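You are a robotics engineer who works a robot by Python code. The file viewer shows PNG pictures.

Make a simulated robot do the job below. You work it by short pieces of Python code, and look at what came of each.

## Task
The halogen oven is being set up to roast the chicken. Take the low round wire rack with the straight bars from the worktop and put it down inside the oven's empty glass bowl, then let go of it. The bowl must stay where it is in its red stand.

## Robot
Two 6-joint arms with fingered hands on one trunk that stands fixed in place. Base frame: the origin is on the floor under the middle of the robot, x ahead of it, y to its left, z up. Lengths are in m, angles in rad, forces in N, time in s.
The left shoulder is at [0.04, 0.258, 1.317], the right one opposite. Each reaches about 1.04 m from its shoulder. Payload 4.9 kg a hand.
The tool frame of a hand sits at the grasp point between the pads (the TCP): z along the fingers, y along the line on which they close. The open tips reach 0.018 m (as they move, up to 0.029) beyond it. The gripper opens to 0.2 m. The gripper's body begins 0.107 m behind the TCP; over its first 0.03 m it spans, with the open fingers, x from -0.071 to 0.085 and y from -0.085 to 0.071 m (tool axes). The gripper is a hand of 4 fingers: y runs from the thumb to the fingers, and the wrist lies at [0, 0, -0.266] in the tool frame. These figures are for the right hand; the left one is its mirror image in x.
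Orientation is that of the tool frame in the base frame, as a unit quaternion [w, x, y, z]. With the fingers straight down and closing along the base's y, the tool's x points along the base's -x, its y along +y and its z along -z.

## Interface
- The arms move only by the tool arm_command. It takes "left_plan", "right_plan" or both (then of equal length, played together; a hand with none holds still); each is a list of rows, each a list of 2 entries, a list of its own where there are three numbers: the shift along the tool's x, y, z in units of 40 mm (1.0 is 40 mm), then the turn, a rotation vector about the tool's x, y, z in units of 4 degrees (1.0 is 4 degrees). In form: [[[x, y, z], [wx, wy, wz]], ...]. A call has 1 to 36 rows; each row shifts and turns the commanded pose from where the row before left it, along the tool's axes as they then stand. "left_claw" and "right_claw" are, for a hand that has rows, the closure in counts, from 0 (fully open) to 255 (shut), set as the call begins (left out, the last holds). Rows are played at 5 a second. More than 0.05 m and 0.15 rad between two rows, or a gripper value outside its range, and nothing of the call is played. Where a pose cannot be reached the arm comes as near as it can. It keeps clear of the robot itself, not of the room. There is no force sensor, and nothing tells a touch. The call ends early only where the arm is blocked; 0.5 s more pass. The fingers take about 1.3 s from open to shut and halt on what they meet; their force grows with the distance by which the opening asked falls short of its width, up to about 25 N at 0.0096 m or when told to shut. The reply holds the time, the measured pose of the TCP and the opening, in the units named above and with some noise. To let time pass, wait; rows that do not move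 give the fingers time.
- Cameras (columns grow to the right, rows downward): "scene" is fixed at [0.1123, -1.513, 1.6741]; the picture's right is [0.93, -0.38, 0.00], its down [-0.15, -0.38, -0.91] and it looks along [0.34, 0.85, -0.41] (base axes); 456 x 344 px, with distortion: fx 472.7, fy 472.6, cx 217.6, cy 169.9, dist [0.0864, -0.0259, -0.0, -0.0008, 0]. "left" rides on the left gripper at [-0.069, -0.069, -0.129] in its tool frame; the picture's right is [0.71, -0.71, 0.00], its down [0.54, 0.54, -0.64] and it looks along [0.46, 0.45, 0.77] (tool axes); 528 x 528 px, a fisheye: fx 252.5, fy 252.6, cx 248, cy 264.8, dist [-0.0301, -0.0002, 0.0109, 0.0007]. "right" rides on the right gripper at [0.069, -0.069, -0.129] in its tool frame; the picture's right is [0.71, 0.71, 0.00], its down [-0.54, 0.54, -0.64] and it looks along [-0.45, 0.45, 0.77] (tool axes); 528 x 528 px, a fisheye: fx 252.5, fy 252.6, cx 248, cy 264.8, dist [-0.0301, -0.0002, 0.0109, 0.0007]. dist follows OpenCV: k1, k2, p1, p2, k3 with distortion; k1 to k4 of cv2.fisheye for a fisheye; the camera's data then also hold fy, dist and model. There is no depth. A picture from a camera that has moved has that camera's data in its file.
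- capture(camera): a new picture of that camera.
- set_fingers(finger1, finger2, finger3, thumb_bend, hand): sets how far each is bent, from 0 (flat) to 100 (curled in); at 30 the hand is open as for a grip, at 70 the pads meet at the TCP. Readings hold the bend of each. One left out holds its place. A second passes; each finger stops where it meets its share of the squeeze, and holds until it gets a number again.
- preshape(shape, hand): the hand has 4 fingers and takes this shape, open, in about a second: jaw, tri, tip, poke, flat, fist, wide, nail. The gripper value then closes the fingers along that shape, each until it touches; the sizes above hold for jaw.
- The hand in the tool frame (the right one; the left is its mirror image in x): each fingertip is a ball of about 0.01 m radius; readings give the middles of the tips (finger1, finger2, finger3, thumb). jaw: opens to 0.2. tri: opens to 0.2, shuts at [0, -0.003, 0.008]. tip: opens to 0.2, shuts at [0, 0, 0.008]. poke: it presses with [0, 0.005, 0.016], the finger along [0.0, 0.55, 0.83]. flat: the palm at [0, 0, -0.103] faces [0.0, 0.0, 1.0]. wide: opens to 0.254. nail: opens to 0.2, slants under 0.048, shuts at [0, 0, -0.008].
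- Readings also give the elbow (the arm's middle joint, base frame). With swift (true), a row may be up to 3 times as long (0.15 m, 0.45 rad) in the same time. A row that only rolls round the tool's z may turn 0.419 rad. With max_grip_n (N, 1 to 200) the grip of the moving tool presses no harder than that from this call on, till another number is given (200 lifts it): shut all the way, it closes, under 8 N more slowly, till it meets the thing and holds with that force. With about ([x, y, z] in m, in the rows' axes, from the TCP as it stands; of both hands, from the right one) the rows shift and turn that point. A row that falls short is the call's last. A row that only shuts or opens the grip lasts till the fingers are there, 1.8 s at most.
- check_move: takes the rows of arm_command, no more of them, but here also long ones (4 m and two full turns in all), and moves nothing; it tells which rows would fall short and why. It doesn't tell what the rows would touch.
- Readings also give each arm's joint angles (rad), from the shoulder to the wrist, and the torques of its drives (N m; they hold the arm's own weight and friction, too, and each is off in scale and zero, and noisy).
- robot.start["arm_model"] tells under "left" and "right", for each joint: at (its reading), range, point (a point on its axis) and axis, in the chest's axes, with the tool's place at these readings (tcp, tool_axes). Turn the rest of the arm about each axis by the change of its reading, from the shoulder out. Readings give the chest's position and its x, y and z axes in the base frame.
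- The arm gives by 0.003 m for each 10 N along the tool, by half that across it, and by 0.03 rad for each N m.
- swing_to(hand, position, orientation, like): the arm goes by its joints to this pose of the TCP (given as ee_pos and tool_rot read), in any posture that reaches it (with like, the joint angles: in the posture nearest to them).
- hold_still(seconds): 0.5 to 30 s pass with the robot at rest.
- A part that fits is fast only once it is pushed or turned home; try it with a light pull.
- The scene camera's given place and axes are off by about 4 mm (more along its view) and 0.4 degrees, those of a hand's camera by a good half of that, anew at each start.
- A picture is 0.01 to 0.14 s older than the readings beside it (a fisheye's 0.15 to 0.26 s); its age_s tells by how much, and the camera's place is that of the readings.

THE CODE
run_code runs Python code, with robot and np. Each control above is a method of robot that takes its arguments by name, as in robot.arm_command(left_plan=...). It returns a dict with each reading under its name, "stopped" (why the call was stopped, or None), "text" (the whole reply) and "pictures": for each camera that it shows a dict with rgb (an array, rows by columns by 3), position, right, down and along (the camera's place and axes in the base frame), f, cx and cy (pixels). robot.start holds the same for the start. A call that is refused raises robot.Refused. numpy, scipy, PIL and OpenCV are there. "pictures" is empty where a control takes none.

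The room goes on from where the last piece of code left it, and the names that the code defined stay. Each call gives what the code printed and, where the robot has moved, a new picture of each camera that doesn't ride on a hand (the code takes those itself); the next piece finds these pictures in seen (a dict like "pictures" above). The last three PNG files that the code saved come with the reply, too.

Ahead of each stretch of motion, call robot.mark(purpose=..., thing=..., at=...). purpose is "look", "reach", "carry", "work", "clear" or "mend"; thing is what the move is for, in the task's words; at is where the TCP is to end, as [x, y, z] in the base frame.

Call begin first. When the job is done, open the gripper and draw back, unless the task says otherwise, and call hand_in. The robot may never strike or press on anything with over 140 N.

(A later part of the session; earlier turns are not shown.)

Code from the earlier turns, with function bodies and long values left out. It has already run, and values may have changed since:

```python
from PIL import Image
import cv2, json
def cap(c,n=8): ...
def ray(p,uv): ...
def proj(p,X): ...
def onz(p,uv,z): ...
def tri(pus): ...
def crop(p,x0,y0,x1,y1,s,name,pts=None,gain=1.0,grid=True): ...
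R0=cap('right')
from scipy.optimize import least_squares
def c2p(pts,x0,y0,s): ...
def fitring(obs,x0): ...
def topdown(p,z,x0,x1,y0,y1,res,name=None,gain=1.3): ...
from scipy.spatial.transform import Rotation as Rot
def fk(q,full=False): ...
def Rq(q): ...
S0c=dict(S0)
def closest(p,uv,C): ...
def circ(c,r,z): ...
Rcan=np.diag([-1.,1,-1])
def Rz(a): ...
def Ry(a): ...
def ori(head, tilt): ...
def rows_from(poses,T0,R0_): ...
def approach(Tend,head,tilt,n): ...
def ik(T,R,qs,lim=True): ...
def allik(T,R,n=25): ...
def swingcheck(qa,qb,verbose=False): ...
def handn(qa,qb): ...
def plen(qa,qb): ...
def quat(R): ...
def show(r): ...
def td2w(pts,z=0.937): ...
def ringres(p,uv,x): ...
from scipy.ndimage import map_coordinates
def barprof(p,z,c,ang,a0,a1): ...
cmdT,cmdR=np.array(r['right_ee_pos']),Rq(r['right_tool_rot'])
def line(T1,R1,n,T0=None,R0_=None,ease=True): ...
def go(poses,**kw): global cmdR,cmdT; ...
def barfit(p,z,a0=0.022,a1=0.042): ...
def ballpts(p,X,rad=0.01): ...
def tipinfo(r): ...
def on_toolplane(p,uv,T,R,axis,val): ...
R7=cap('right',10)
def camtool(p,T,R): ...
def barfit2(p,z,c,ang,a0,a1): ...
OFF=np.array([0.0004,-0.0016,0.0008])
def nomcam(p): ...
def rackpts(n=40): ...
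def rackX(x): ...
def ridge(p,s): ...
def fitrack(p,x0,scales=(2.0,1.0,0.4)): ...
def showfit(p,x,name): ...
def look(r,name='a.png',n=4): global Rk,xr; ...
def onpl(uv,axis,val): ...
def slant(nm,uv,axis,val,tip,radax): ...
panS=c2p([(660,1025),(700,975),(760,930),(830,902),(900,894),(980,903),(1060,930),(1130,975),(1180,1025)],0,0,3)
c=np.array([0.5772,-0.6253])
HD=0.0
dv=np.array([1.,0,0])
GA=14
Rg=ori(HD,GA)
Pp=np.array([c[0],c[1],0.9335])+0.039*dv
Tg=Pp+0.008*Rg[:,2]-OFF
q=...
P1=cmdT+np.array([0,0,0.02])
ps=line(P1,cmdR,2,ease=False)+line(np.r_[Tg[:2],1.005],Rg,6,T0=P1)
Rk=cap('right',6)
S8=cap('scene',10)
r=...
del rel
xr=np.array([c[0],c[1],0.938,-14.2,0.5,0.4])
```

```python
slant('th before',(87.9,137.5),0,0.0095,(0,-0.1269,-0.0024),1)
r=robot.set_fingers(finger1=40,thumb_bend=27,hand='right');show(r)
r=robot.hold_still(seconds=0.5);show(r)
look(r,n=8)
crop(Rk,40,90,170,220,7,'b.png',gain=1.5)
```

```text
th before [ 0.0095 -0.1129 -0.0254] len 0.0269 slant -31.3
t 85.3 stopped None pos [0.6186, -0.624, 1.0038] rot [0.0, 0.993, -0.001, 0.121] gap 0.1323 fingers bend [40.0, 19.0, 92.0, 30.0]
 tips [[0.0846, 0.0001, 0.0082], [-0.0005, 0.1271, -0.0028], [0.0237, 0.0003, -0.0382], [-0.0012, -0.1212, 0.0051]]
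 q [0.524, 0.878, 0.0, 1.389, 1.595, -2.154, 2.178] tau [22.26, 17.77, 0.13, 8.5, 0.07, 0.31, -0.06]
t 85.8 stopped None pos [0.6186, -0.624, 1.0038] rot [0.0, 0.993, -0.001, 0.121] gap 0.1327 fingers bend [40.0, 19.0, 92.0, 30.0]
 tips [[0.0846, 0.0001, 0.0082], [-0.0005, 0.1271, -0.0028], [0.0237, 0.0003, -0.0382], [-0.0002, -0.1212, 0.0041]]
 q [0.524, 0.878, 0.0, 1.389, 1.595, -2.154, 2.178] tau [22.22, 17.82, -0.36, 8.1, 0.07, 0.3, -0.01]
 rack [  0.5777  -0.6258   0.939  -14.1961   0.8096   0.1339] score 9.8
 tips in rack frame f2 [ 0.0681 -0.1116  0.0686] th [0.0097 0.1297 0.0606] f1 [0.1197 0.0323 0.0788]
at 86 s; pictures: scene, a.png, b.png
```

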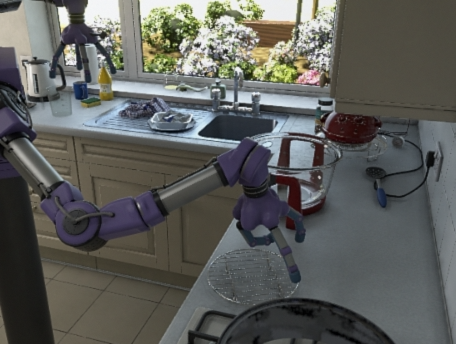

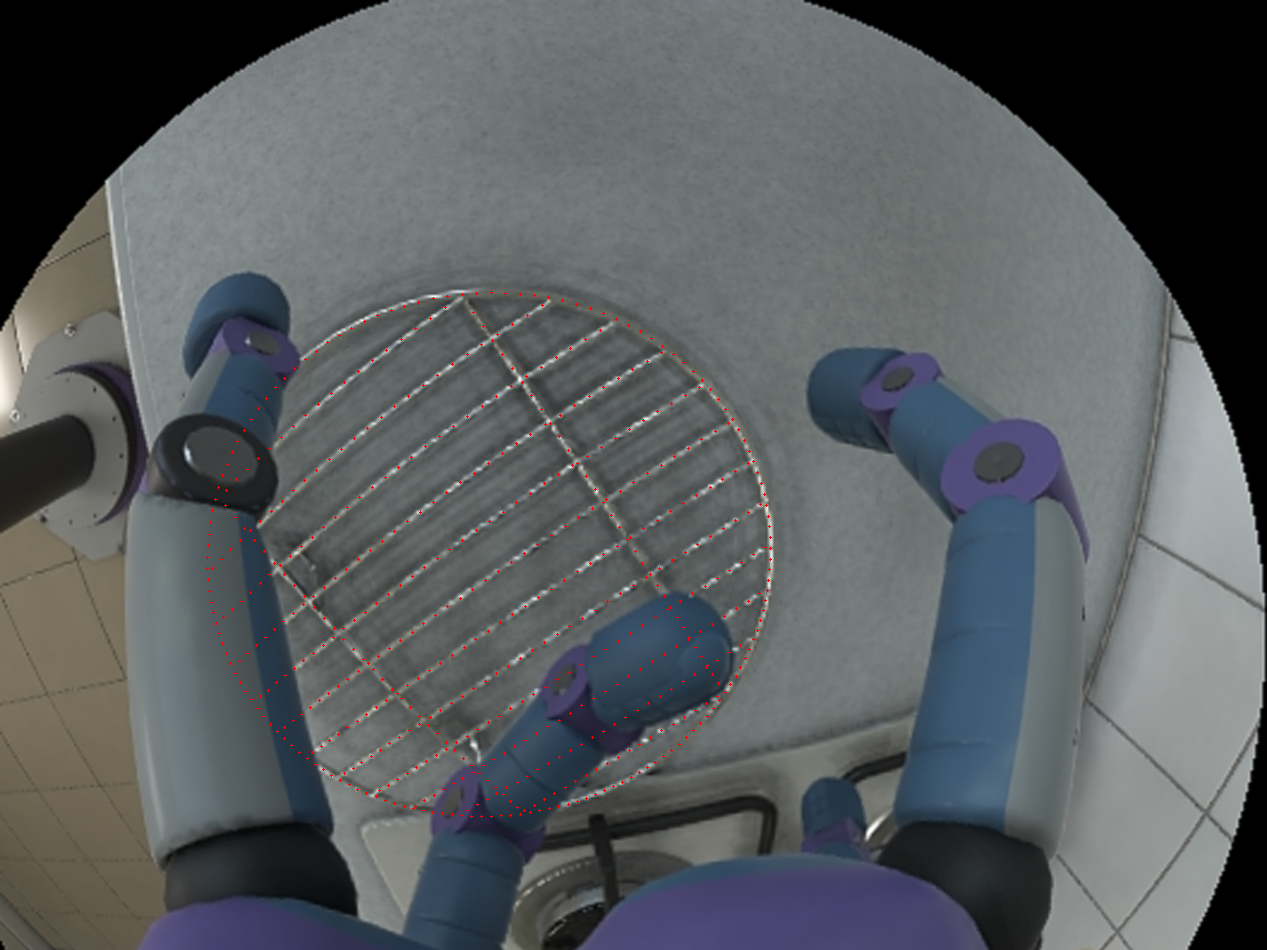

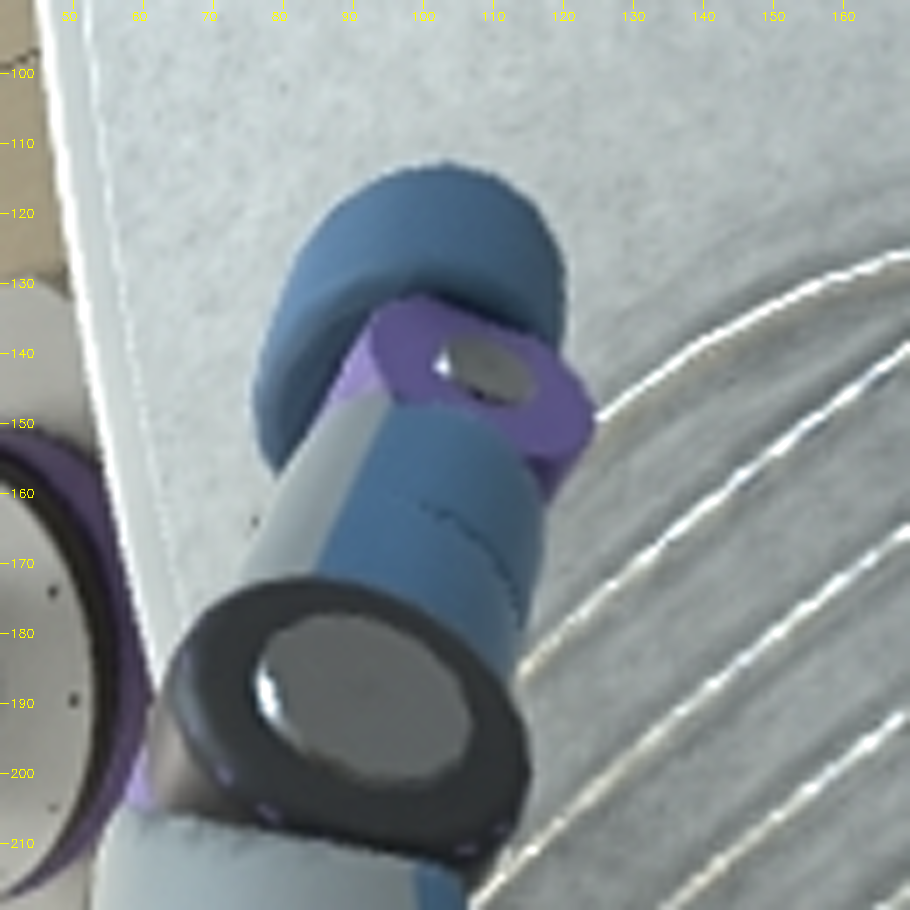

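```python
r=robot.set_fingers(finger1=43,thumb_bend=30.5,hand='right');show(r)
r=robot.hold_still(seconds=0.5);show(r)
Rk=cap('right',8)
crop(Rk,40,90,170,220,7,'b.png',gain=1.5)
crop(R0,40,90,170,220,7,'a.png',gain=1.5)
```

```text
t 86.7 stopped None pos [0.6186, -0.624, 1.0038] rot [0.0, 0.993, -0.001, 0.121] gap 0.1242 fingers bend [43.0, 19.0, 92.0, 30.0]
 tips [[0.0772, 0.0005, 0.0087], [-0.0005, 0.1271, -0.0028], [0.0237, 0.0003, -0.0382], [0.0, -0.1163, 0.0068]]
 q [0.524, 0.878, 0.0, 1.389, 1.595, -2.154, 2.178] tau [22.23, 17.55, -0.29, 8.31, 0.09, 0.36, -0.04]
t 87.2 stopped None pos [0.6186, -0.624, 1.0038] rot [0.0, 0.993, -0.001, 0.121] gap 0.1242 fingers bend [43.0, 19.0, 92.0, 30.0]
 tips [[0.0772, 0.0005, 0.0087], [-0.0005, 0.1271, -0.0028], [0.0237, 0.0003, -0.0382], [0.0, -0.1163, 0.0068]]
 q [0.524, 0.878, 0.0, 1.389, 1.595, -2.154, 2.178] tau [22.49, 17.51, -0.23, 8.46, 0.11, 0.29, -0.03]
at 87 s; pictures: scene, b.png, a.png
```

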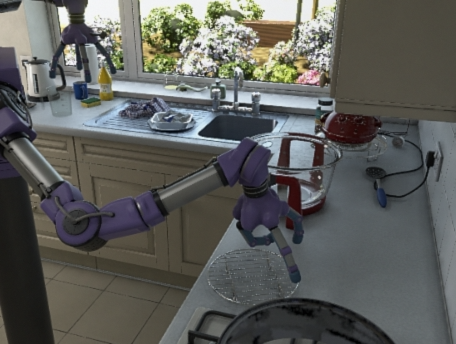

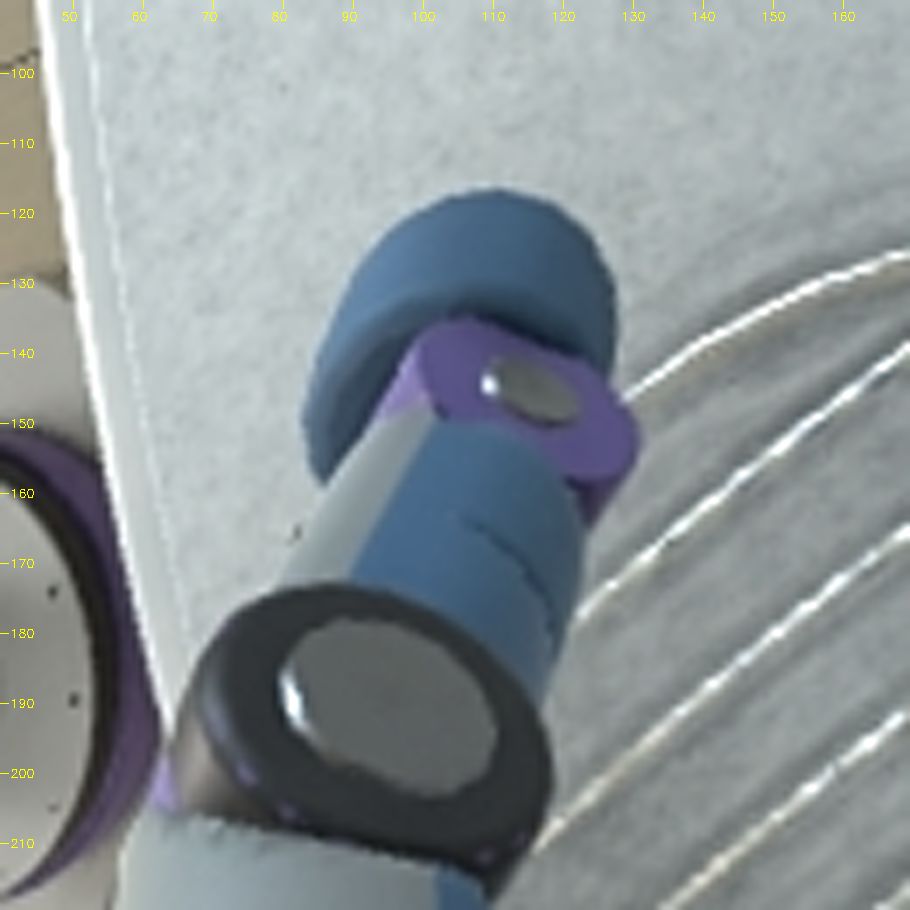

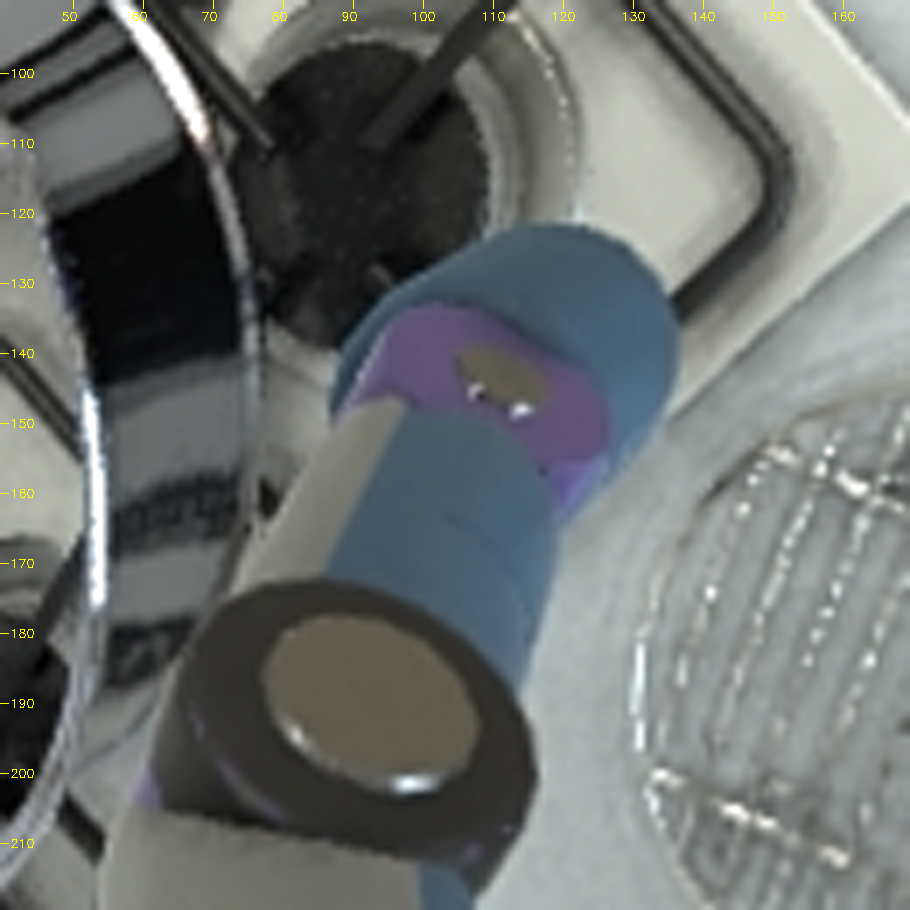

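```python
def Rx(a): return Rot.from_euler('x',a,degrees=True).as_matrix()
def ori2(head,tilt,roll): return Rz(head)@Rx(roll)@Ry(-tilt)@Rz(180)@Rcan
tp=np.array(r['right_fingertips']);RO=2.9
Rg=ori2(0,GA,RO);W_=tp@Rg.T;print(W_.round(4))
c=np.array([0.5777,-0.6257]);zr=0.9378
Tt=np.array([c[0]+0.047-(W_[1,0]+W_[3,0])/2, c[1]-(W_[1,1]+W_[3,1])/2+0.0008, zr-0.004-W_[1,2]])
print('tips rel. to rack centre',(Tt+W_-np.r_[c,zr]).round(4))
OFF=np.array([0.0008,-0.0004,-0.0010])
Tg=Tt-OFF
P1=Tg+[0,0,0.02]
r=go(line(P1,Rg,7)+[(P1,Rg)]*2)
def look2(r,name='a.png',n=6):
    look(r,name,n)
    T,R=np.array(r['right_ee_pos']),Rq(r['right_tool_rot']);tp=T+np.array(r['right_fingertips'])@R.T
    Rr=Rot.from_euler('ZYX',xr[3:],degrees=True).as_matrix();nz=Rr[:,2]
    for nm,t in zip(['f1','f2','f3','th'],tp):
        d=t-xr[:3];h=d@nz;print('  ',nm,'d',d.round(4),'radius',np.linalg.norm(d-h*nz).round(4),'above plane',h.round(4))
    print('   rack normal',nz.round(3))
look2(r)
```

```text
[[ 0.077  -0.001   0.0102]
 [-0.0012 -0.1271 -0.0038]
 [ 0.0138 -0.0025  0.0427]
 [ 0.0016  0.1165 -0.0007]]
tips rel. to rack centre [[ 0.1238  0.0051  0.01  ]
 [ 0.0456 -0.121  -0.004 ]
 [ 0.0605  0.0036  0.0426]
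 [ 0.0484  0.1226 -0.0009]]
t 89.1 stopped None pos [0.6246, -0.6211, 0.9584] rot [-0.029, 0.992, -0.004, 0.121] gap 0.1241 fingers bend [43.0, 19.0, 92.0, 30.0]
 tips [[0.0772, 0.0005, 0.0087], [-0.0005, 0.1271, -0.0028], [0.0237, 0.0003, -0.0382], [0.0, -0.1163, 0.0068]]
 q [0.503, 0.838, 0.0, 1.309, 1.545, -2.044, 2.08] tau [22.12, 17.74, -0.16, 8.86, 0.28, 0.47, -0.11]
 err [ 0.0009 -0.0019 -0.0002] [ 0.46  0.09 -0.05]
 rack [  0.5771  -0.6244   0.9384 -14.2012   0.4033   0.9608] score 8.53
 tips in rack frame f2 [ 0.075  -0.1084  0.0175] th [0.0182 0.1285 0.0182] f1 [0.1199 0.0331 0.0304]
   f1 d [0.1245 0.0021 0.0301] radius 0.1244 above plane 0.0304
   f2 d [ 0.0462 -0.1237  0.0152] radius 0.1318 above plane 0.0175
   f3 d [0.0613 0.0005 0.0627] radius 0.0611 above plane 0.0628
   th d [0.0492 0.1198 0.0202] radius 0.1298 above plane 0.0182
   rack normal [ 0.003 -0.018  1.   ]
at 89 s; pictures: scene, a.png
```

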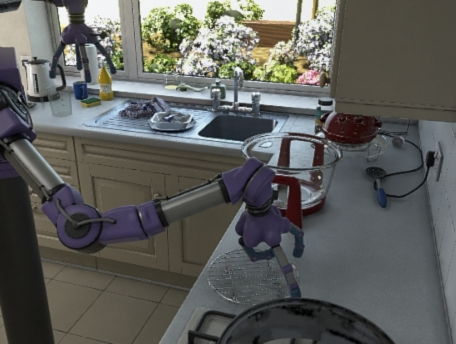

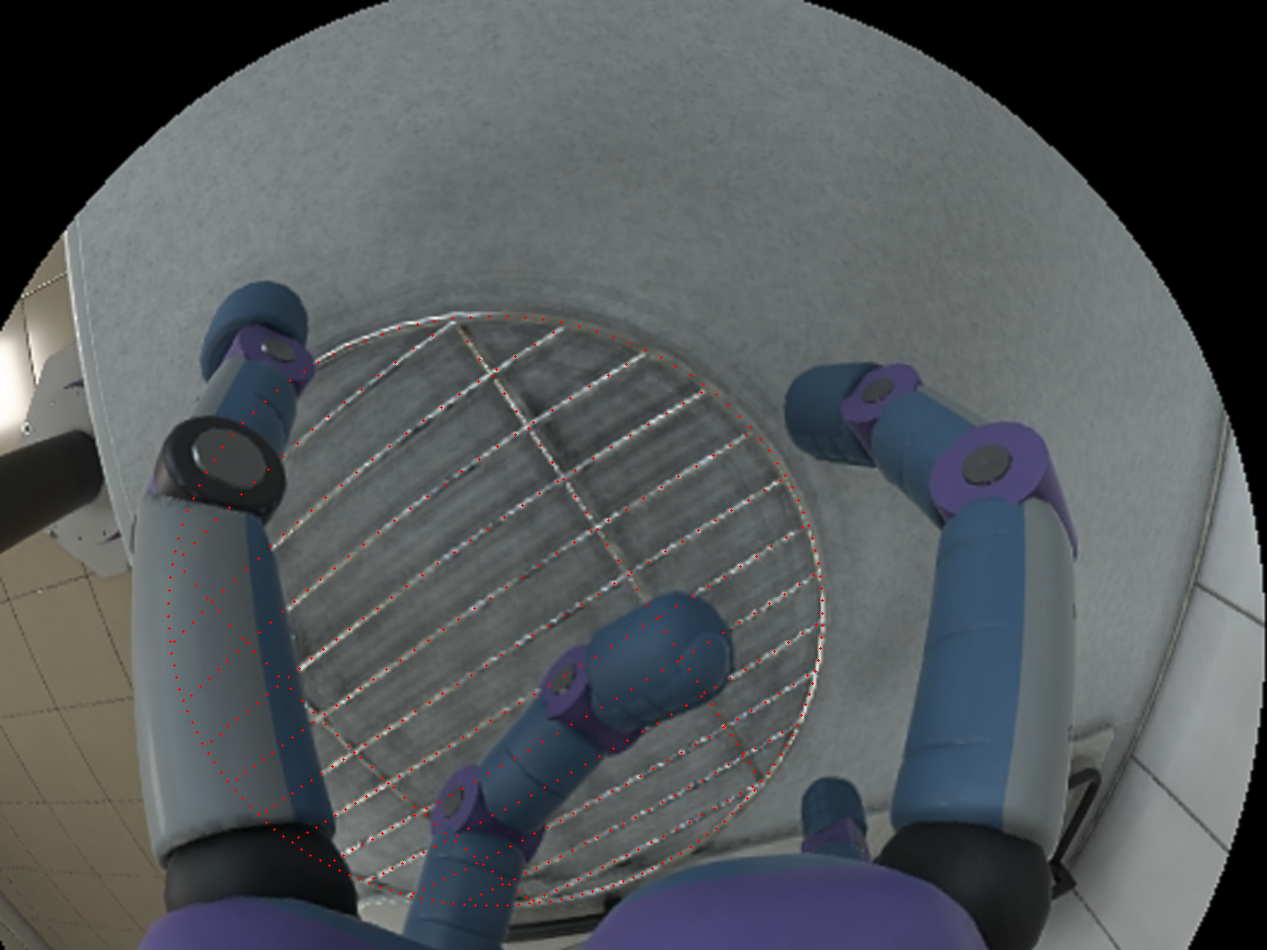

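```python
P1=cmdT+np.array([0,0.002,-0.0208])
r=go(line(P1,Rg,5)+[(P1,Rg)]*1,max_grip_n=16)
look2(r,n=4)
r=robot.set_fingers(finger2=32,thumb_bend=42,hand='right');show(r)
r=robot.hold_still(seconds=1.0);show(r)
look2(r)
crop(Rk,40,90,170,220,7,'b.png',gain=1.5)
```

```text
t 90.4 stopped None pos [0.6248, -0.618, 0.9383] rot [-0.029, 0.992, -0.004, 0.121] gap 0.1251 fingers bend [43.0, 19.0, 92.0, 31.0]
 tips [[0.0772, 0.0005, 0.0087], [-0.0005, 0.1271, -0.0028], [0.0237, 0.0003, -0.0382], [0.0002, -0.1175, 0.0057]]
 q [0.476, 0.822, 0.0, 1.3, 1.508, -1.993, 2.047] tau [22.07, 18.22, -0.14, 9.33, 0.17, 0.45, -0.08]
 err [ 0.0011 -0.0008  0.0005] [ 0.46  0.09 -0.05]
 rack [  0.5783  -0.6242   0.9351 -14.1555   0.3921   0.5352] score 7.51
 tips in rack frame f2 [ 7.340e-02 -1.061e-01 -1.000e-04] th [0.0164 0.1319 0.0035] f1 [0.1184 0.0352 0.0138]
   f1 d [0.1235 0.005  0.0133] radius 0.1235 above plane 0.0138
   f2 d [ 0.0452 -0.1208 -0.0016] radius 0.129 above plane -0.0001
   f3 d [0.0603 0.0034 0.0459] radius 0.0602 above plane 0.0462
   th d [0.0481 0.1238 0.0046] radius 0.1329 above plane 0.0035
   rack normal [ 0.004 -0.011  1.   ]
t 91.5 stopped None pos [0.6247, -0.6189, 0.9377] rot [-0.028, 0.992, -0.003, 0.122] gap 0.1209 fingers bend [43.0, 24.0, 92.0, 33.0]
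 tips [[0.0772, 0.0005, 0.0087], [-0.0001, 0.1198, 0.0006], [0.0237, 0.0003, -0.0382], [-0.0004, -0.112, 0.0062]]
 q [0.476, 0.824, 0.0, 1.302, 1.506, -1.993, 2.047] tau [21.15, 16.46, -0.3, 8.95, 0.26, 0.33, -0.03]
t 92.5 stopped None pos [0.6247, -0.6188, 0.9375] rot [-0.028, 0.992, -0.003, 0.122] gap 0.1205 fingers bend [43.0, 24.0, 92.0, 33.0]
 tips [[0.0772, 0.0005, 0.0087], [-0.0001, 0.1198, 0.0006], [0.0237, 0.0003, -0.0382], [0.0, -0.1116, 0.006]]
 q [0.476, 0.824, 0.0, 1.302, 1.506, -1.993, 2.047] tau [21.13, 16.63, -0.11, 8.72, 0.37, 0.22, -0.02]
 rack [  0.5768  -0.6232   0.938  -13.8693   0.5529   0.3228] score 7.02
 tips in rack frame f2 [ 0.0743 -0.1003 -0.0066] th [ 0.0199  0.1246 -0.0006] f1 [0.1203 0.0333 0.0106]
   f1 d [0.1249 0.0034 0.0097] radius 0.1248 above plane 0.0106
   f2 d [ 0.048  -0.1152 -0.0079] radius 0.1248 above plane -0.0066
   f3 d [0.0616 0.0017 0.0422] radius 0.0613 above plane 0.0426
   th d [ 4.920e-02  1.162e-01 -1.000e-04] radius 0.1262 above plane -0.0006
   rack normal [ 0.008 -0.008  1.   ]
at 93 s; pictures: scene, a.png, b.png
```

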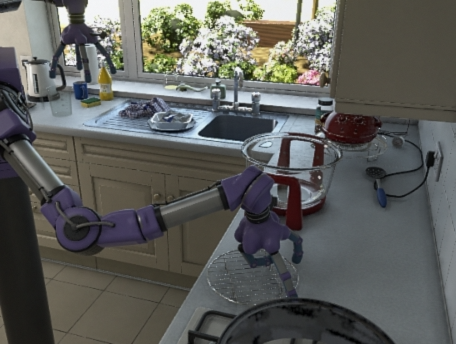

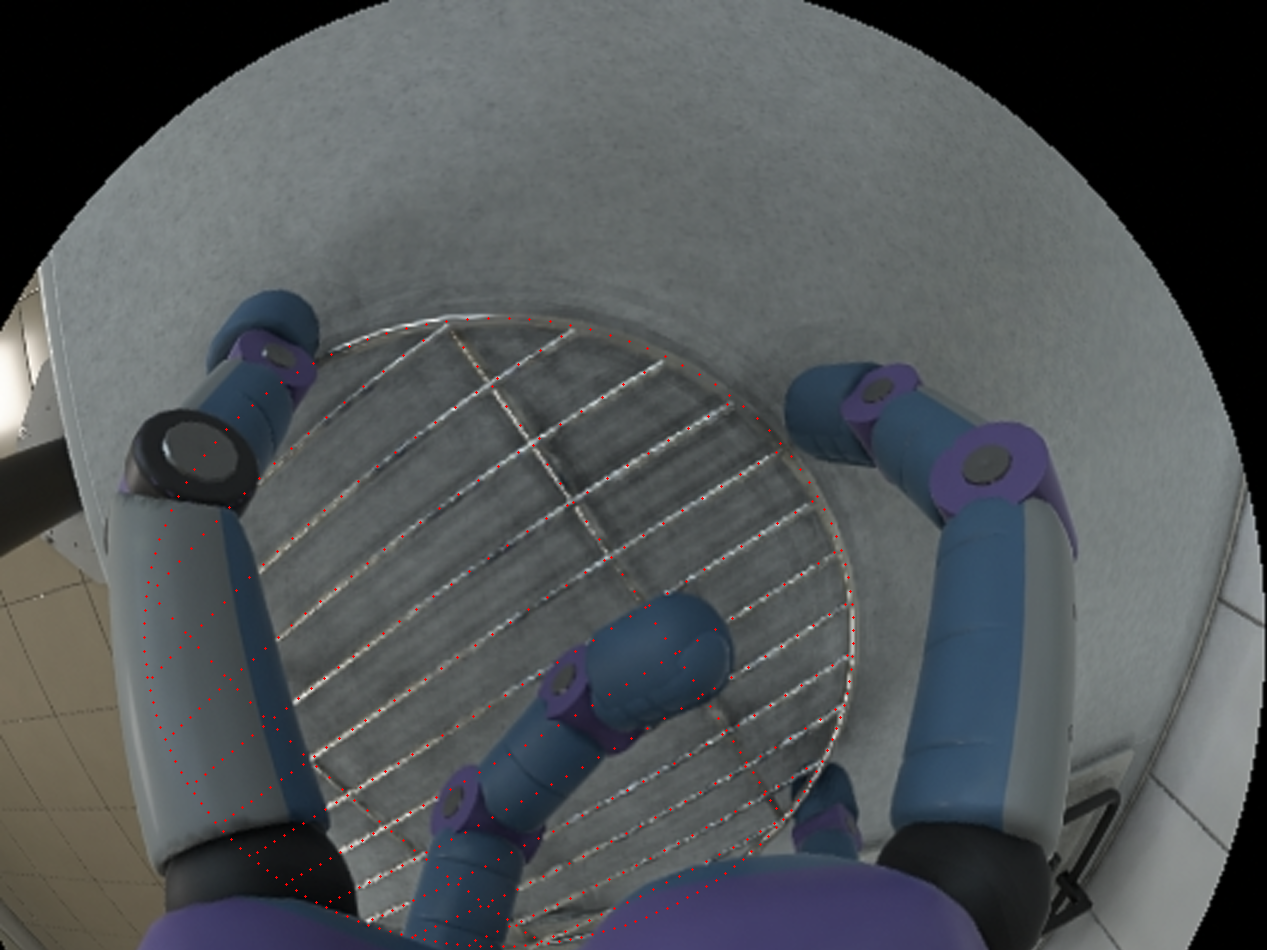

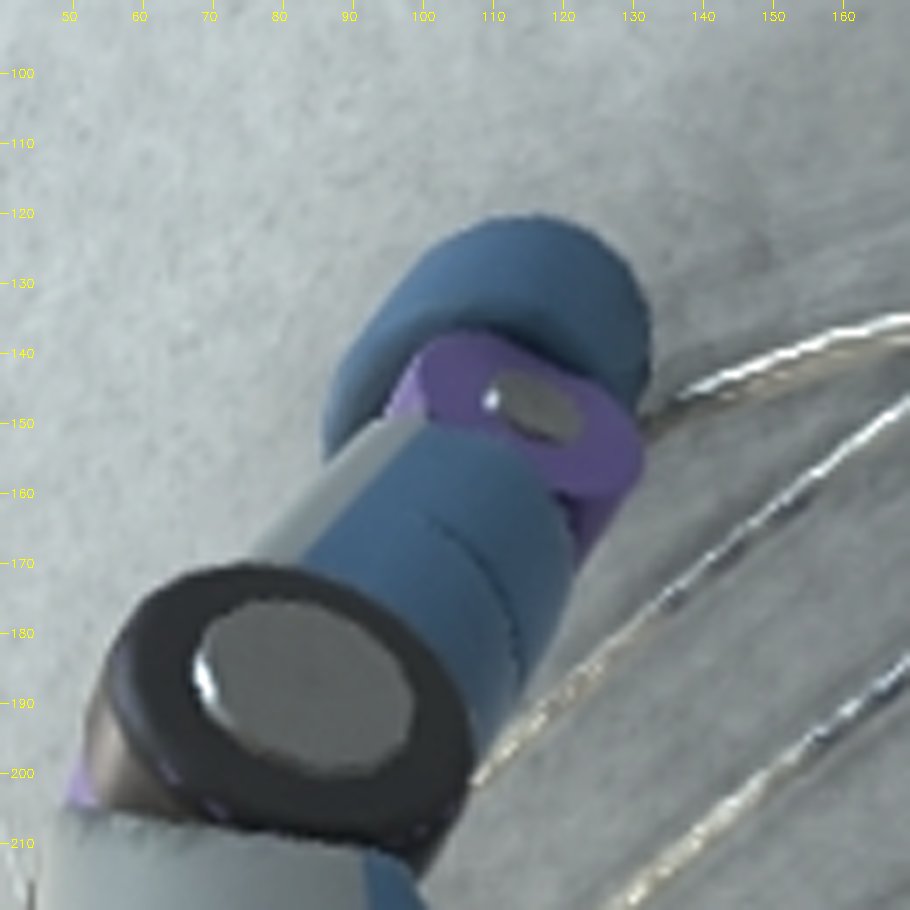

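```python
robot.mark(purpose='carry',thing='low round wire rack',at=[0.925,-0.254,1.0])
P1=cmdT+np.array([0,0,0.025])
r=go(line(P1,Rg,7)+[(P1,Rg)]*2)
look2(r,n=4);rel1=rel
r=robot.hold_still(seconds=1.5);show(r)
look2(r,n=6);print('creep',(rel[0]-rel1[0]).round(4),np.degrees(Rot.from_matrix(rel[1]@rel1[1].T).as_rotvec()).round(2))
S6=cap('scene',6);S6['cx']-=1.2
crop(S6,195,205,315,310,9,'b.png',pts=[((255,0,0),proj(S6,circ(c,0.115,0.938))[::2])],gain=1.5)
```

```text
t 94.4 stopped None pos [0.6238, -0.6189, 0.9631] rot [-0.028, 0.992, -0.003, 0.121] gap 0.1158 fingers bend [43.0, 32.0, 92.0, 35.0]
 tips [[0.0772, 0.0005, 0.0087], [-0.001, 0.1056, 0.0071], [0.0237, 0.0003, -0.0382], [0.0, -0.1057, 0.0082]]
 q [0.499, 0.845, 0.0, 1.321, 1.557, -2.053, 2.093] tau [22.79, 17.43, -0.3, 8.85, 0.15, 0.37, -0.05]
 err [ 0.0001 -0.0017  0.0003] [0.33 0.09 0.05]
 rack [  0.5773  -0.623    0.9369 -14.8298   0.3509  -0.0646] score 7.05
 tips in rack frame f2 [ 0.0715 -0.0854  0.0135] th [0.0185 0.1188 0.0244] f1 [0.1184 0.0346 0.037 ]
   f1 d [0.1235 0.0031 0.0362] radius 0.1234 above plane 0.037
   f2 d [ 0.0473 -0.1009  0.0131] radius 0.1114 above plane 0.0135
   f3 d [0.0603 0.0014 0.0689] radius 0.0599 above plane 0.0692
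   th d [0.0484 0.1101 0.0242] radius 0.1202 above plane 0.0244
   rack normal [ 0.006 -0.     1.   ]
t 95.9 stopped None pos [0.6238, -0.6188, 0.9629] rot [-0.028, 0.992, -0.003, 0.121] gap 0.1158 fingers bend [43.0, 32.0, 92.0, 35.0]
 tips [[0.0772, 0.0005, 0.0087], [-0.001, 0.1056, 0.0071], [0.0237, 0.0003, -0.0382], [0.0, -0.1057, 0.0082]]
 q [0.499, 0.845, 0.0, 1.321, 1.557, -2.053, 2.093] tau [22.52, 17.88, -0.07, 8.95, 0.19, 0.4, -0.02]
 rack [  0.5692  -0.6209   0.9372 -14.8367   0.3261   0.0463] score 8.7
 tips in rack frame f2 [ 0.0799 -0.0853  0.0132] th [0.0268 0.1189 0.0238] f1 [0.1268 0.0348 0.0365]
   f1 d [0.1316 0.0011 0.0358] radius 0.1314 above plane 0.0365
   f2 d [ 0.0554 -0.103   0.0126] radius 0.1169 above plane 0.0132
   f3 d [ 0.0684 -0.0006  0.0684] radius 0.0681 above plane 0.0688
   th d [0.0565 0.108  0.0237] radius 0.1219 above plane 0.0238
   rack normal [ 0.005 -0.002  1.   ]
creep [-0.0078 -0.0021 -0.0023] [0.1  0.05 0.03]
at 96 s; pictures: scene, a.png, b.png
```

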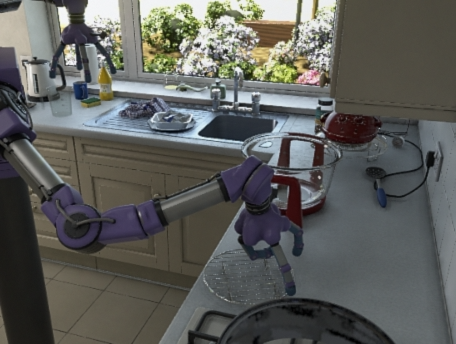

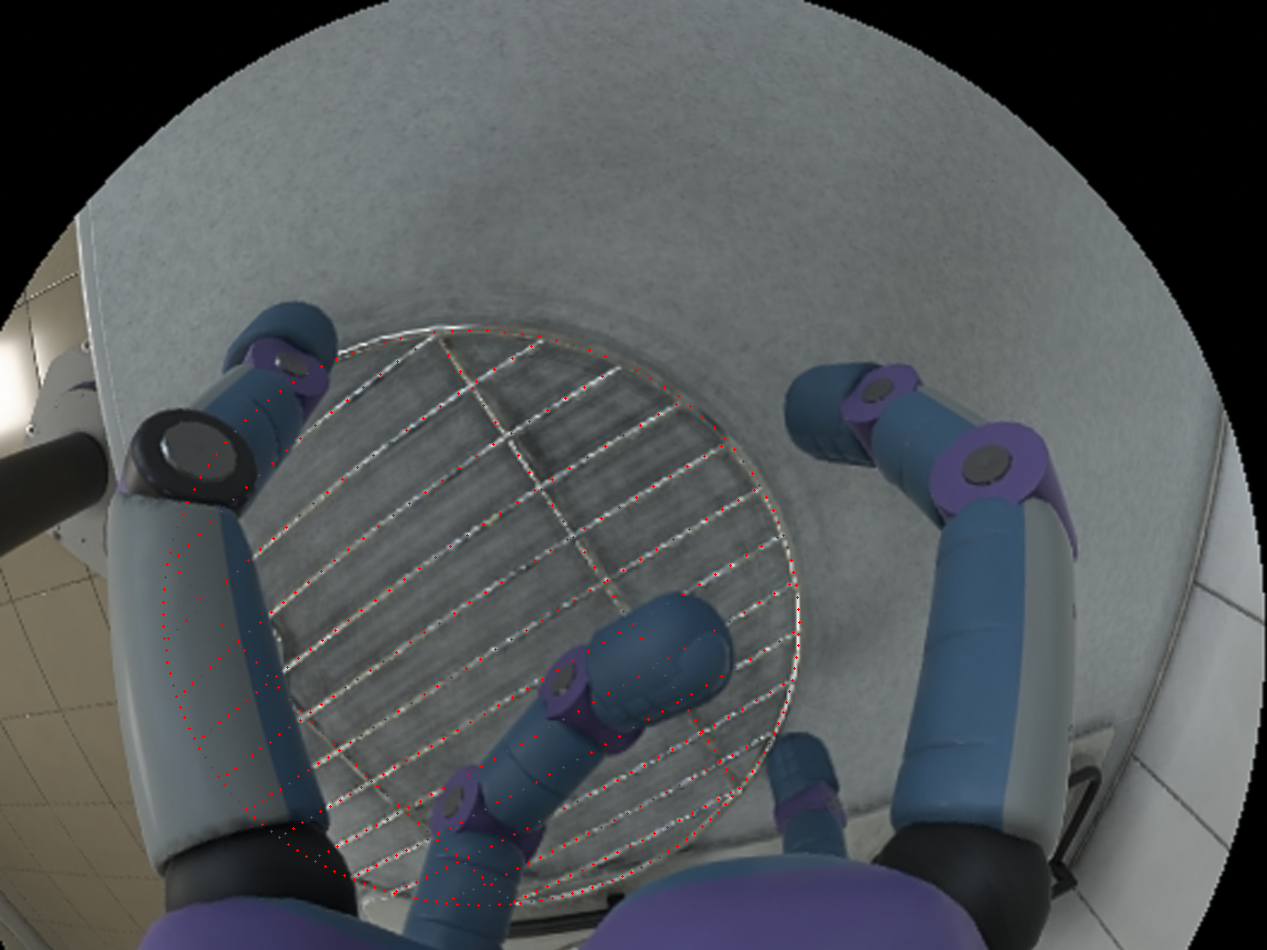

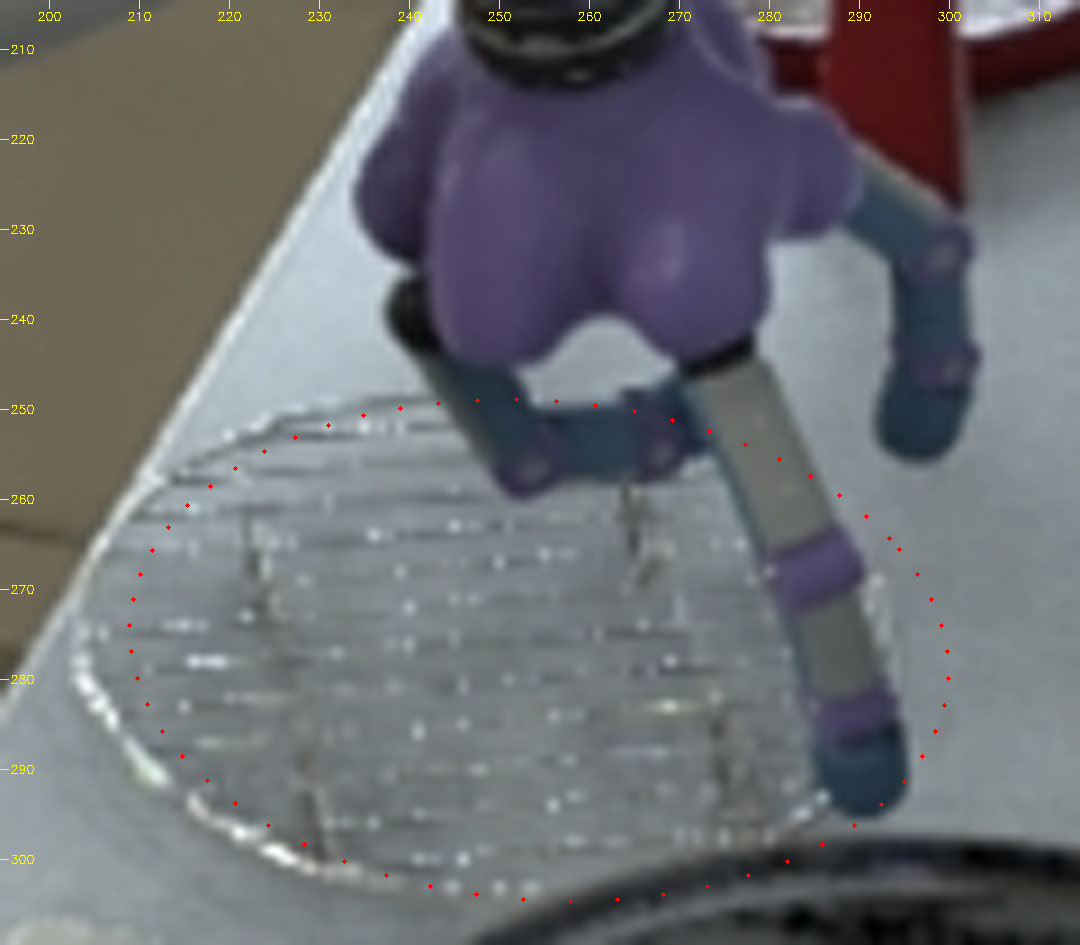

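```python
import inspect
g=dict(globals())
items=[]
for k,v in g.items():
    if isinstance(v,dict) and 'text' in v:
        items.append((k,v))
print([k for k,_ in items])
print(items[-1][1].keys())
print(items[-1][1]['text'][:1500])
print([k for k,v in g.items() if callable(v) and not k.startswith('_')])
```

```text
['r', 'st']
dict_keys(['stopped', 'text', 'clock', 'left_ee_pos', 'left_tool_rot', 'left_finger_gap', 'left_shape', 'left_bend', 'left_fingertips', 'left_joint angles', 'left_joint torques', 'left_elbow', 'right_ee_pos', 'right_tool_rot', 'right_finger_gap', 'right_shape', 'right_bend', 'right_fingertips', 'right_joint angles', 'right_joint torques', 'right_elbow', 'chest position', 'chest axes', 'pictures', 'arm_model'])
clock: 0.0
left_ee_pos: [0.328, 0.3642, 1.2782]
left_tool_rot: [0.0, 0.0, 1.0, -0.001]
left_finger_gap: 0.2
left_shape: jaw
left_bend: [30.0, 30.0, 30.0, 30.0]
left_fingertips: [[-0.11, -0.0004, 0.0083], [0.0001, 0.1099, 0.0082], [0.11, -0.0002, 0.0079], [0.0, -0.11, 0.0088]]
left_joint angles: [0.419, 2.278, 0.0, 2.281, -1.333, 1.801, -1.613]
left_joint torques: [7.45, 14.27, 0.95, -11.95, -0.14, -0.13, -0.07]
left_elbow: [-0.0282, 0.5405, 1.5535]
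right_ee_pos: [0.4401, -0.5013, 1.278]
right_tool_rot: [0.0, 0.259, 0.966, 0.0]
right_finger_gap: 0.1999
right_shape: jaw
right_bend: [30.0, 30.0, 30.0, 30.0]
right_fingertips: [[0.1095, -0.0002, 0.0084], [0.0002, 0.1087, 0.0082], [-0.109, -0.0004, 0.0079], [0.0003, -0.1103, 0.0077]]
right_joint angles: [0.122, 2.199, 0.0, 1.836, -1.525, 1.862, 1.717]
right_joint torques: [13.7, 16.96, 0.01, -6.92, -0.09, -0.01, -0.06]
right_elbow: [0.0457, -0.5589, 1.5388]
chest position: [0.0011, -0.0003, 1.3163]
chest axes: [[1.0, 0.0, 0.0], [0.0, 1.0, 0.0], [0.0, 0.0, 1.0]]
['cap', 'ray', 'proj', 'onz', 'tri', 'crop', 'least_squares', 'c2p', 'fitring', 'topdown', 'Rot', 'fk', 'Rq', 'closest', 'circ', 'Slerp', 'Rz', 'Ry', 'ori', 'rows_from', 'approach', 'ik', 'allik', 'swingcheck', 'handn', 'plen', 'quat', 'show', 'td2w', 'ringres', 'map_coordinates', 'barprof', 'find_peaks', 'line', 'go', 'barfit', 'ballpts', 'tipinfo', 'on_toolplane', 'camtool', 'barfit2', 'nomcam', 'gaussian_filter', 'minimize', 'rackpts', 'rackX', 'ridge', 'fitrack', 'showfit', 'look', 'onpl', 'slant', 'Rx', 'ori2', 'look2']
at 96 s; pictures: none, as the robot has not moved
```

```python
print(r['text'])
from PIL import Image
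p=cap('right',4); Image.fromarray(np.clip(p['rgb'],0,255).astype('uint8')).resize((1056,1056),Image.LANCZOS).save('a.png')
s=cap('scene',4); Image.fromarray(np.clip(s['rgb'],0,255).astype('uint8')).resize((1368,1032),Image.LANCZOS).save('b.png')
```

```text
clock: 95.9
left_ee_pos: [0.328, 0.3642, 1.2782]
left_tool_rot: [0.0, 0.0, 1.0, -0.001]
left_finger_gap: 0.2001
left_shape: jaw
left_bend: [30.0, 30.0, 30.0, 30.0]
left_fingertips: [[-0.11, -0.0004, 0.0083], [0.0001, 0.1099, 0.0082], [0.11, -0.0002, 0.0079], [0.0, -0.11, 0.0088]]
left_joint angles: [0.419, 2.278, 0.0, 2.281, -1.333, 1.801, -1.613]
left_joint torques: [7.43, 13.78, 0.9, -12.05, -0.11, -0.2, -0.07]
left_elbow: [-0.0314, 0.5443, 1.5512]
right_ee_pos: [0.6238, -0.6188, 0.9629]
right_tool_rot: [-0.028, 0.992, -0.003, 0.121]
right_finger_gap: 0.1158
right_shape: fingers
right_bend: [43.0, 32.0, 92.0, 35.0]
right_fingertips: [[0.0772, 0.0005, 0.0087], [-0.001, 0.1056, 0.0071], [0.0237, 0.0003, -0.0382], [0.0, -0.1057, 0.0082]]
right_joint angles: [0.499, 0.845, 0.0, 1.321, 1.557, -2.053, 2.093]
right_joint torques: [22.52, 17.88, -0.07, 8.95, 0.19, 0.4, -0.02]
right_elbow: [0.1864, -0.5377, 1.1157]
chest position: [0.0011, -0.0003, 1.3163]
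chest axes: [[1.0, 0.0, 0.0], [0.0, 1.0, 0.0], [0.0, 0.0, 1.0]]
at 96 s; pictures: a.png, b.png
```

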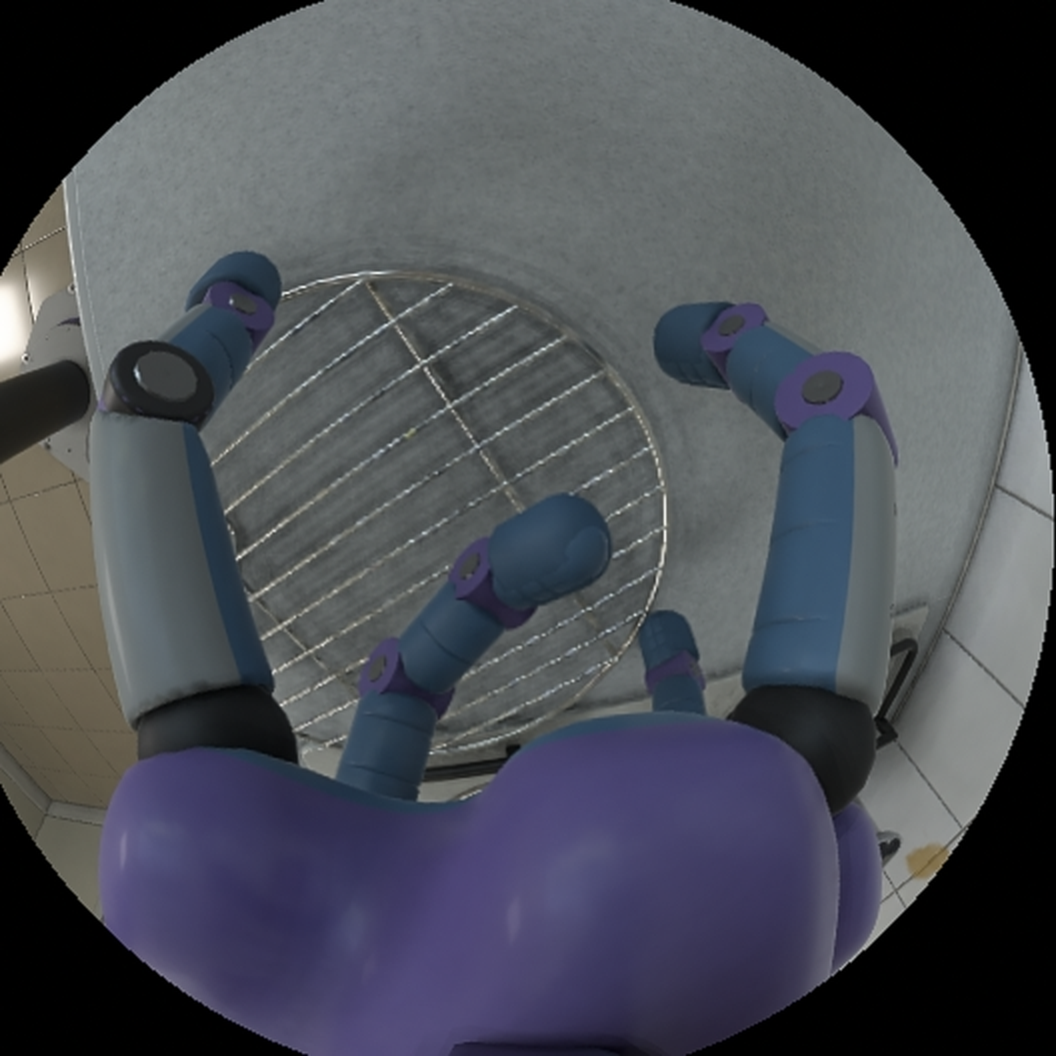

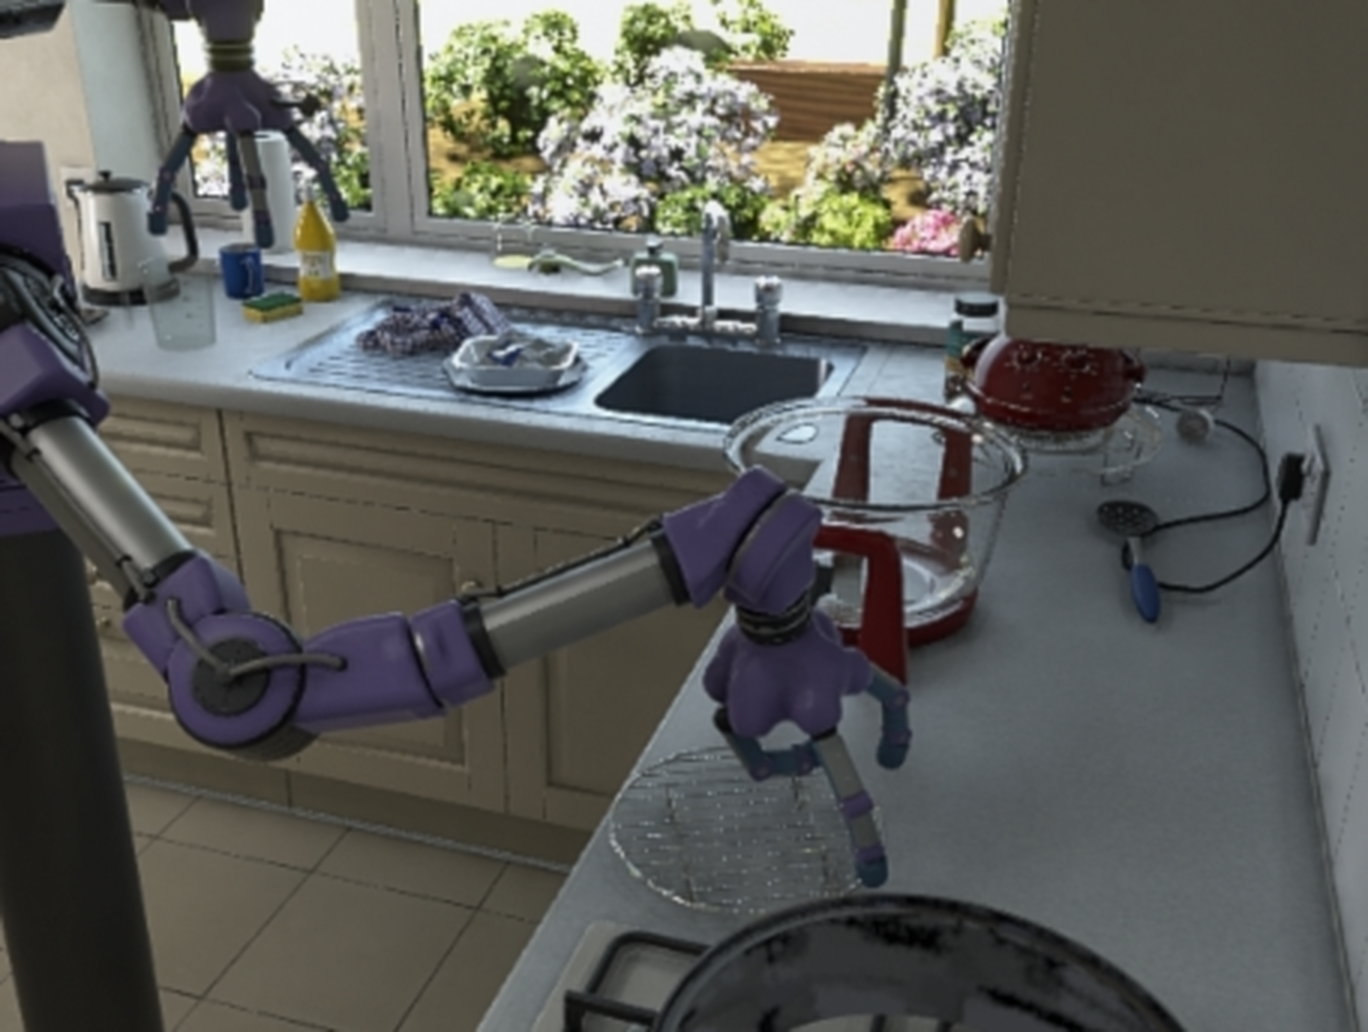

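```python
try: del rel
except: pass
look2(r,'a.png',12)
print(cmdT,OFF if 'OFF' in globals() else None)
```

```text
 rack [  0.5692  -0.6208   0.9373 -14.8736   0.3705   0.081 ] score 8.78
 tips in rack frame f2 [ 0.0799 -0.0853  0.0132] th [0.0267 0.1189 0.0236] f1 [0.1267 0.0348 0.0365]
   f1 d [0.1316 0.001  0.0357] radius 0.1314 above plane 0.0365
   f2 d [ 0.0554 -0.103   0.0126] radius 0.1169 above plane 0.0132
   f3 d [ 0.0684 -0.0007  0.0683] radius 0.068 above plane 0.0687
   th d [0.0565 0.108  0.0236] radius 0.1219 above plane 0.0236
   rack normal [ 0.006 -0.003  1.   ]
[ 0.62365873 -0.61720816  0.96283782] [ 0.0008 -0.0004 -0.001 ]
at 96 s; pictures: a.png
```

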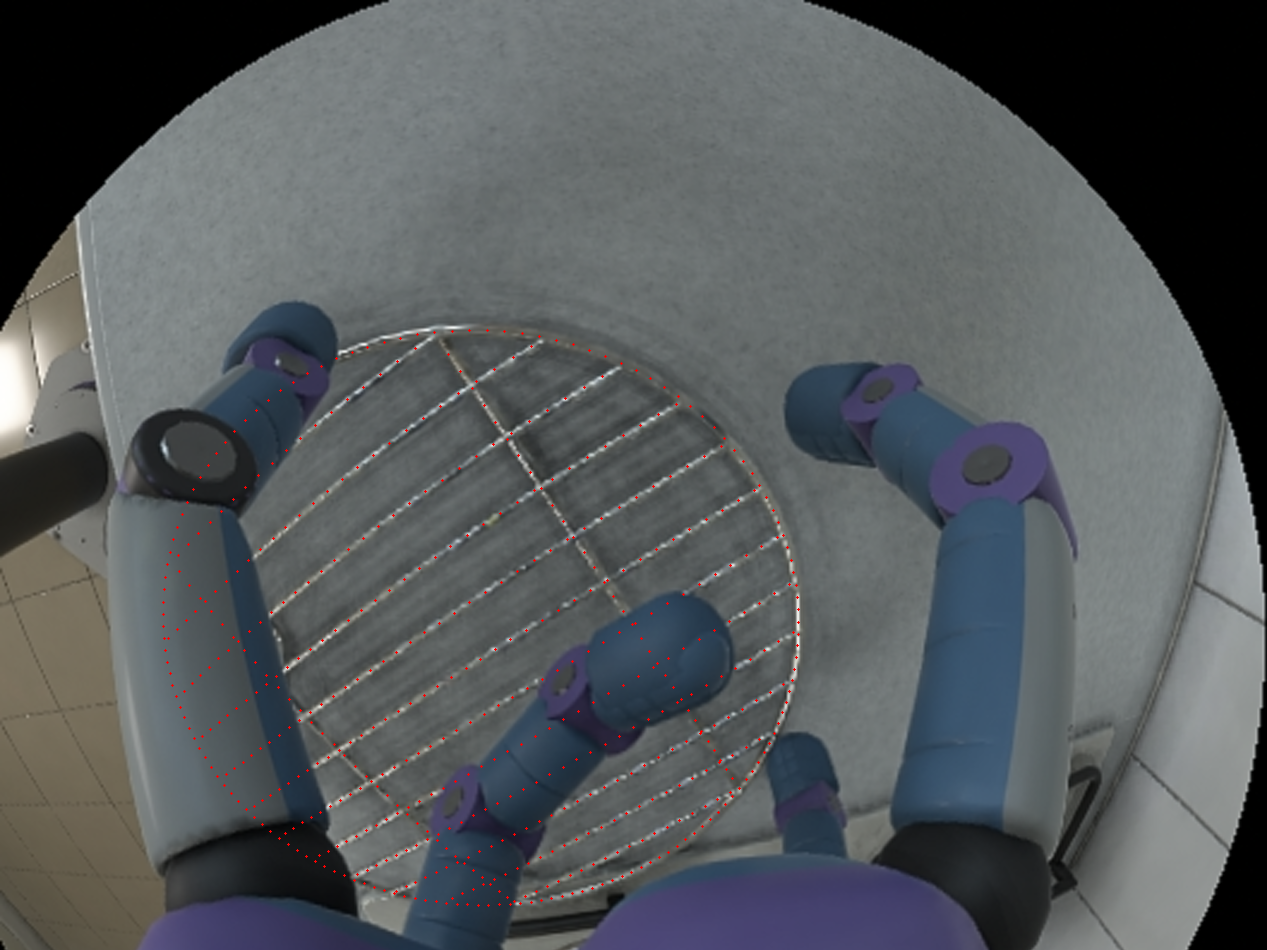

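```python
def P(u,v): return [(u/2.4-.5),(v/2.4-.5)]
for nm,uv,ax,val in [('f3 DIP',P(563,680),1,-0.011),('f3 PIP',P(455,800),1,-0.012),('f1 DIP',P(877,390),1,-0.011),('f1 PIP',P(987,464),1,-0.012),('th DIP',P(291,366),0,0.011),('th PIP',P(190,455),0,0.014)]:
    for dv_ in (0,):
        print(nm,np.round(onpl(uv,ax,val),4))
print(r['right_fingertips'])
crop(Rk,150,230,330,400,6,'a.png',gain=1.5)
# ring radius against angle
Rr=Rot.from_euler('ZYX',xr[3:],degrees=True).as_matrix()
G=Rk['rgb'].astype(float).mean(2)
ang=np.radians(np.arange(-60,100,0.5));rad=np.arange(0.108,0.123,0.0001)
X=xr[:3]+np.stack([np.outer(rad,np.cos(ang)),np.outer(rad,np.sin(ang)),np.zeros((len(rad),len(ang)))],-1).reshape(-1,3)@Rr.T
uv=proj(Rk,X);im=map_coordinates(G,[uv[:,1],uv[:,0]],order=3).reshape(len(rad),len(ang))
im=cv2.resize(np.clip(im*1.3,0,255).astype(np.uint8),None,fx=4,fy=3,interpolation=cv2.INTER_CUBIC)
for a in range(-60,100,15): cv2.putText(im,str(a),(int((a+60)*8),15),0,0.5,255,1)
Image.fromarray(im).save('b.png')
```

```text
f3 DIP [ 0.001  -0.011  -0.0371]
f3 PIP [-0.0334 -0.012  -0.0523]
f1 DIP [ 0.0875 -0.011  -0.0218]
f1 PIP [ 0.0895 -0.012  -0.0606]
th DIP [ 0.011  -0.0951 -0.0201]
th PIP [ 0.014  -0.0915 -0.0635]
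[[0.0772, 0.0005, 0.0087], [-0.001, 0.1056, 0.0071], [0.0237, 0.0003, -0.0382], [0.0, -0.1057, 0.0082]]
at 96 s; pictures: a.png, b.png
```

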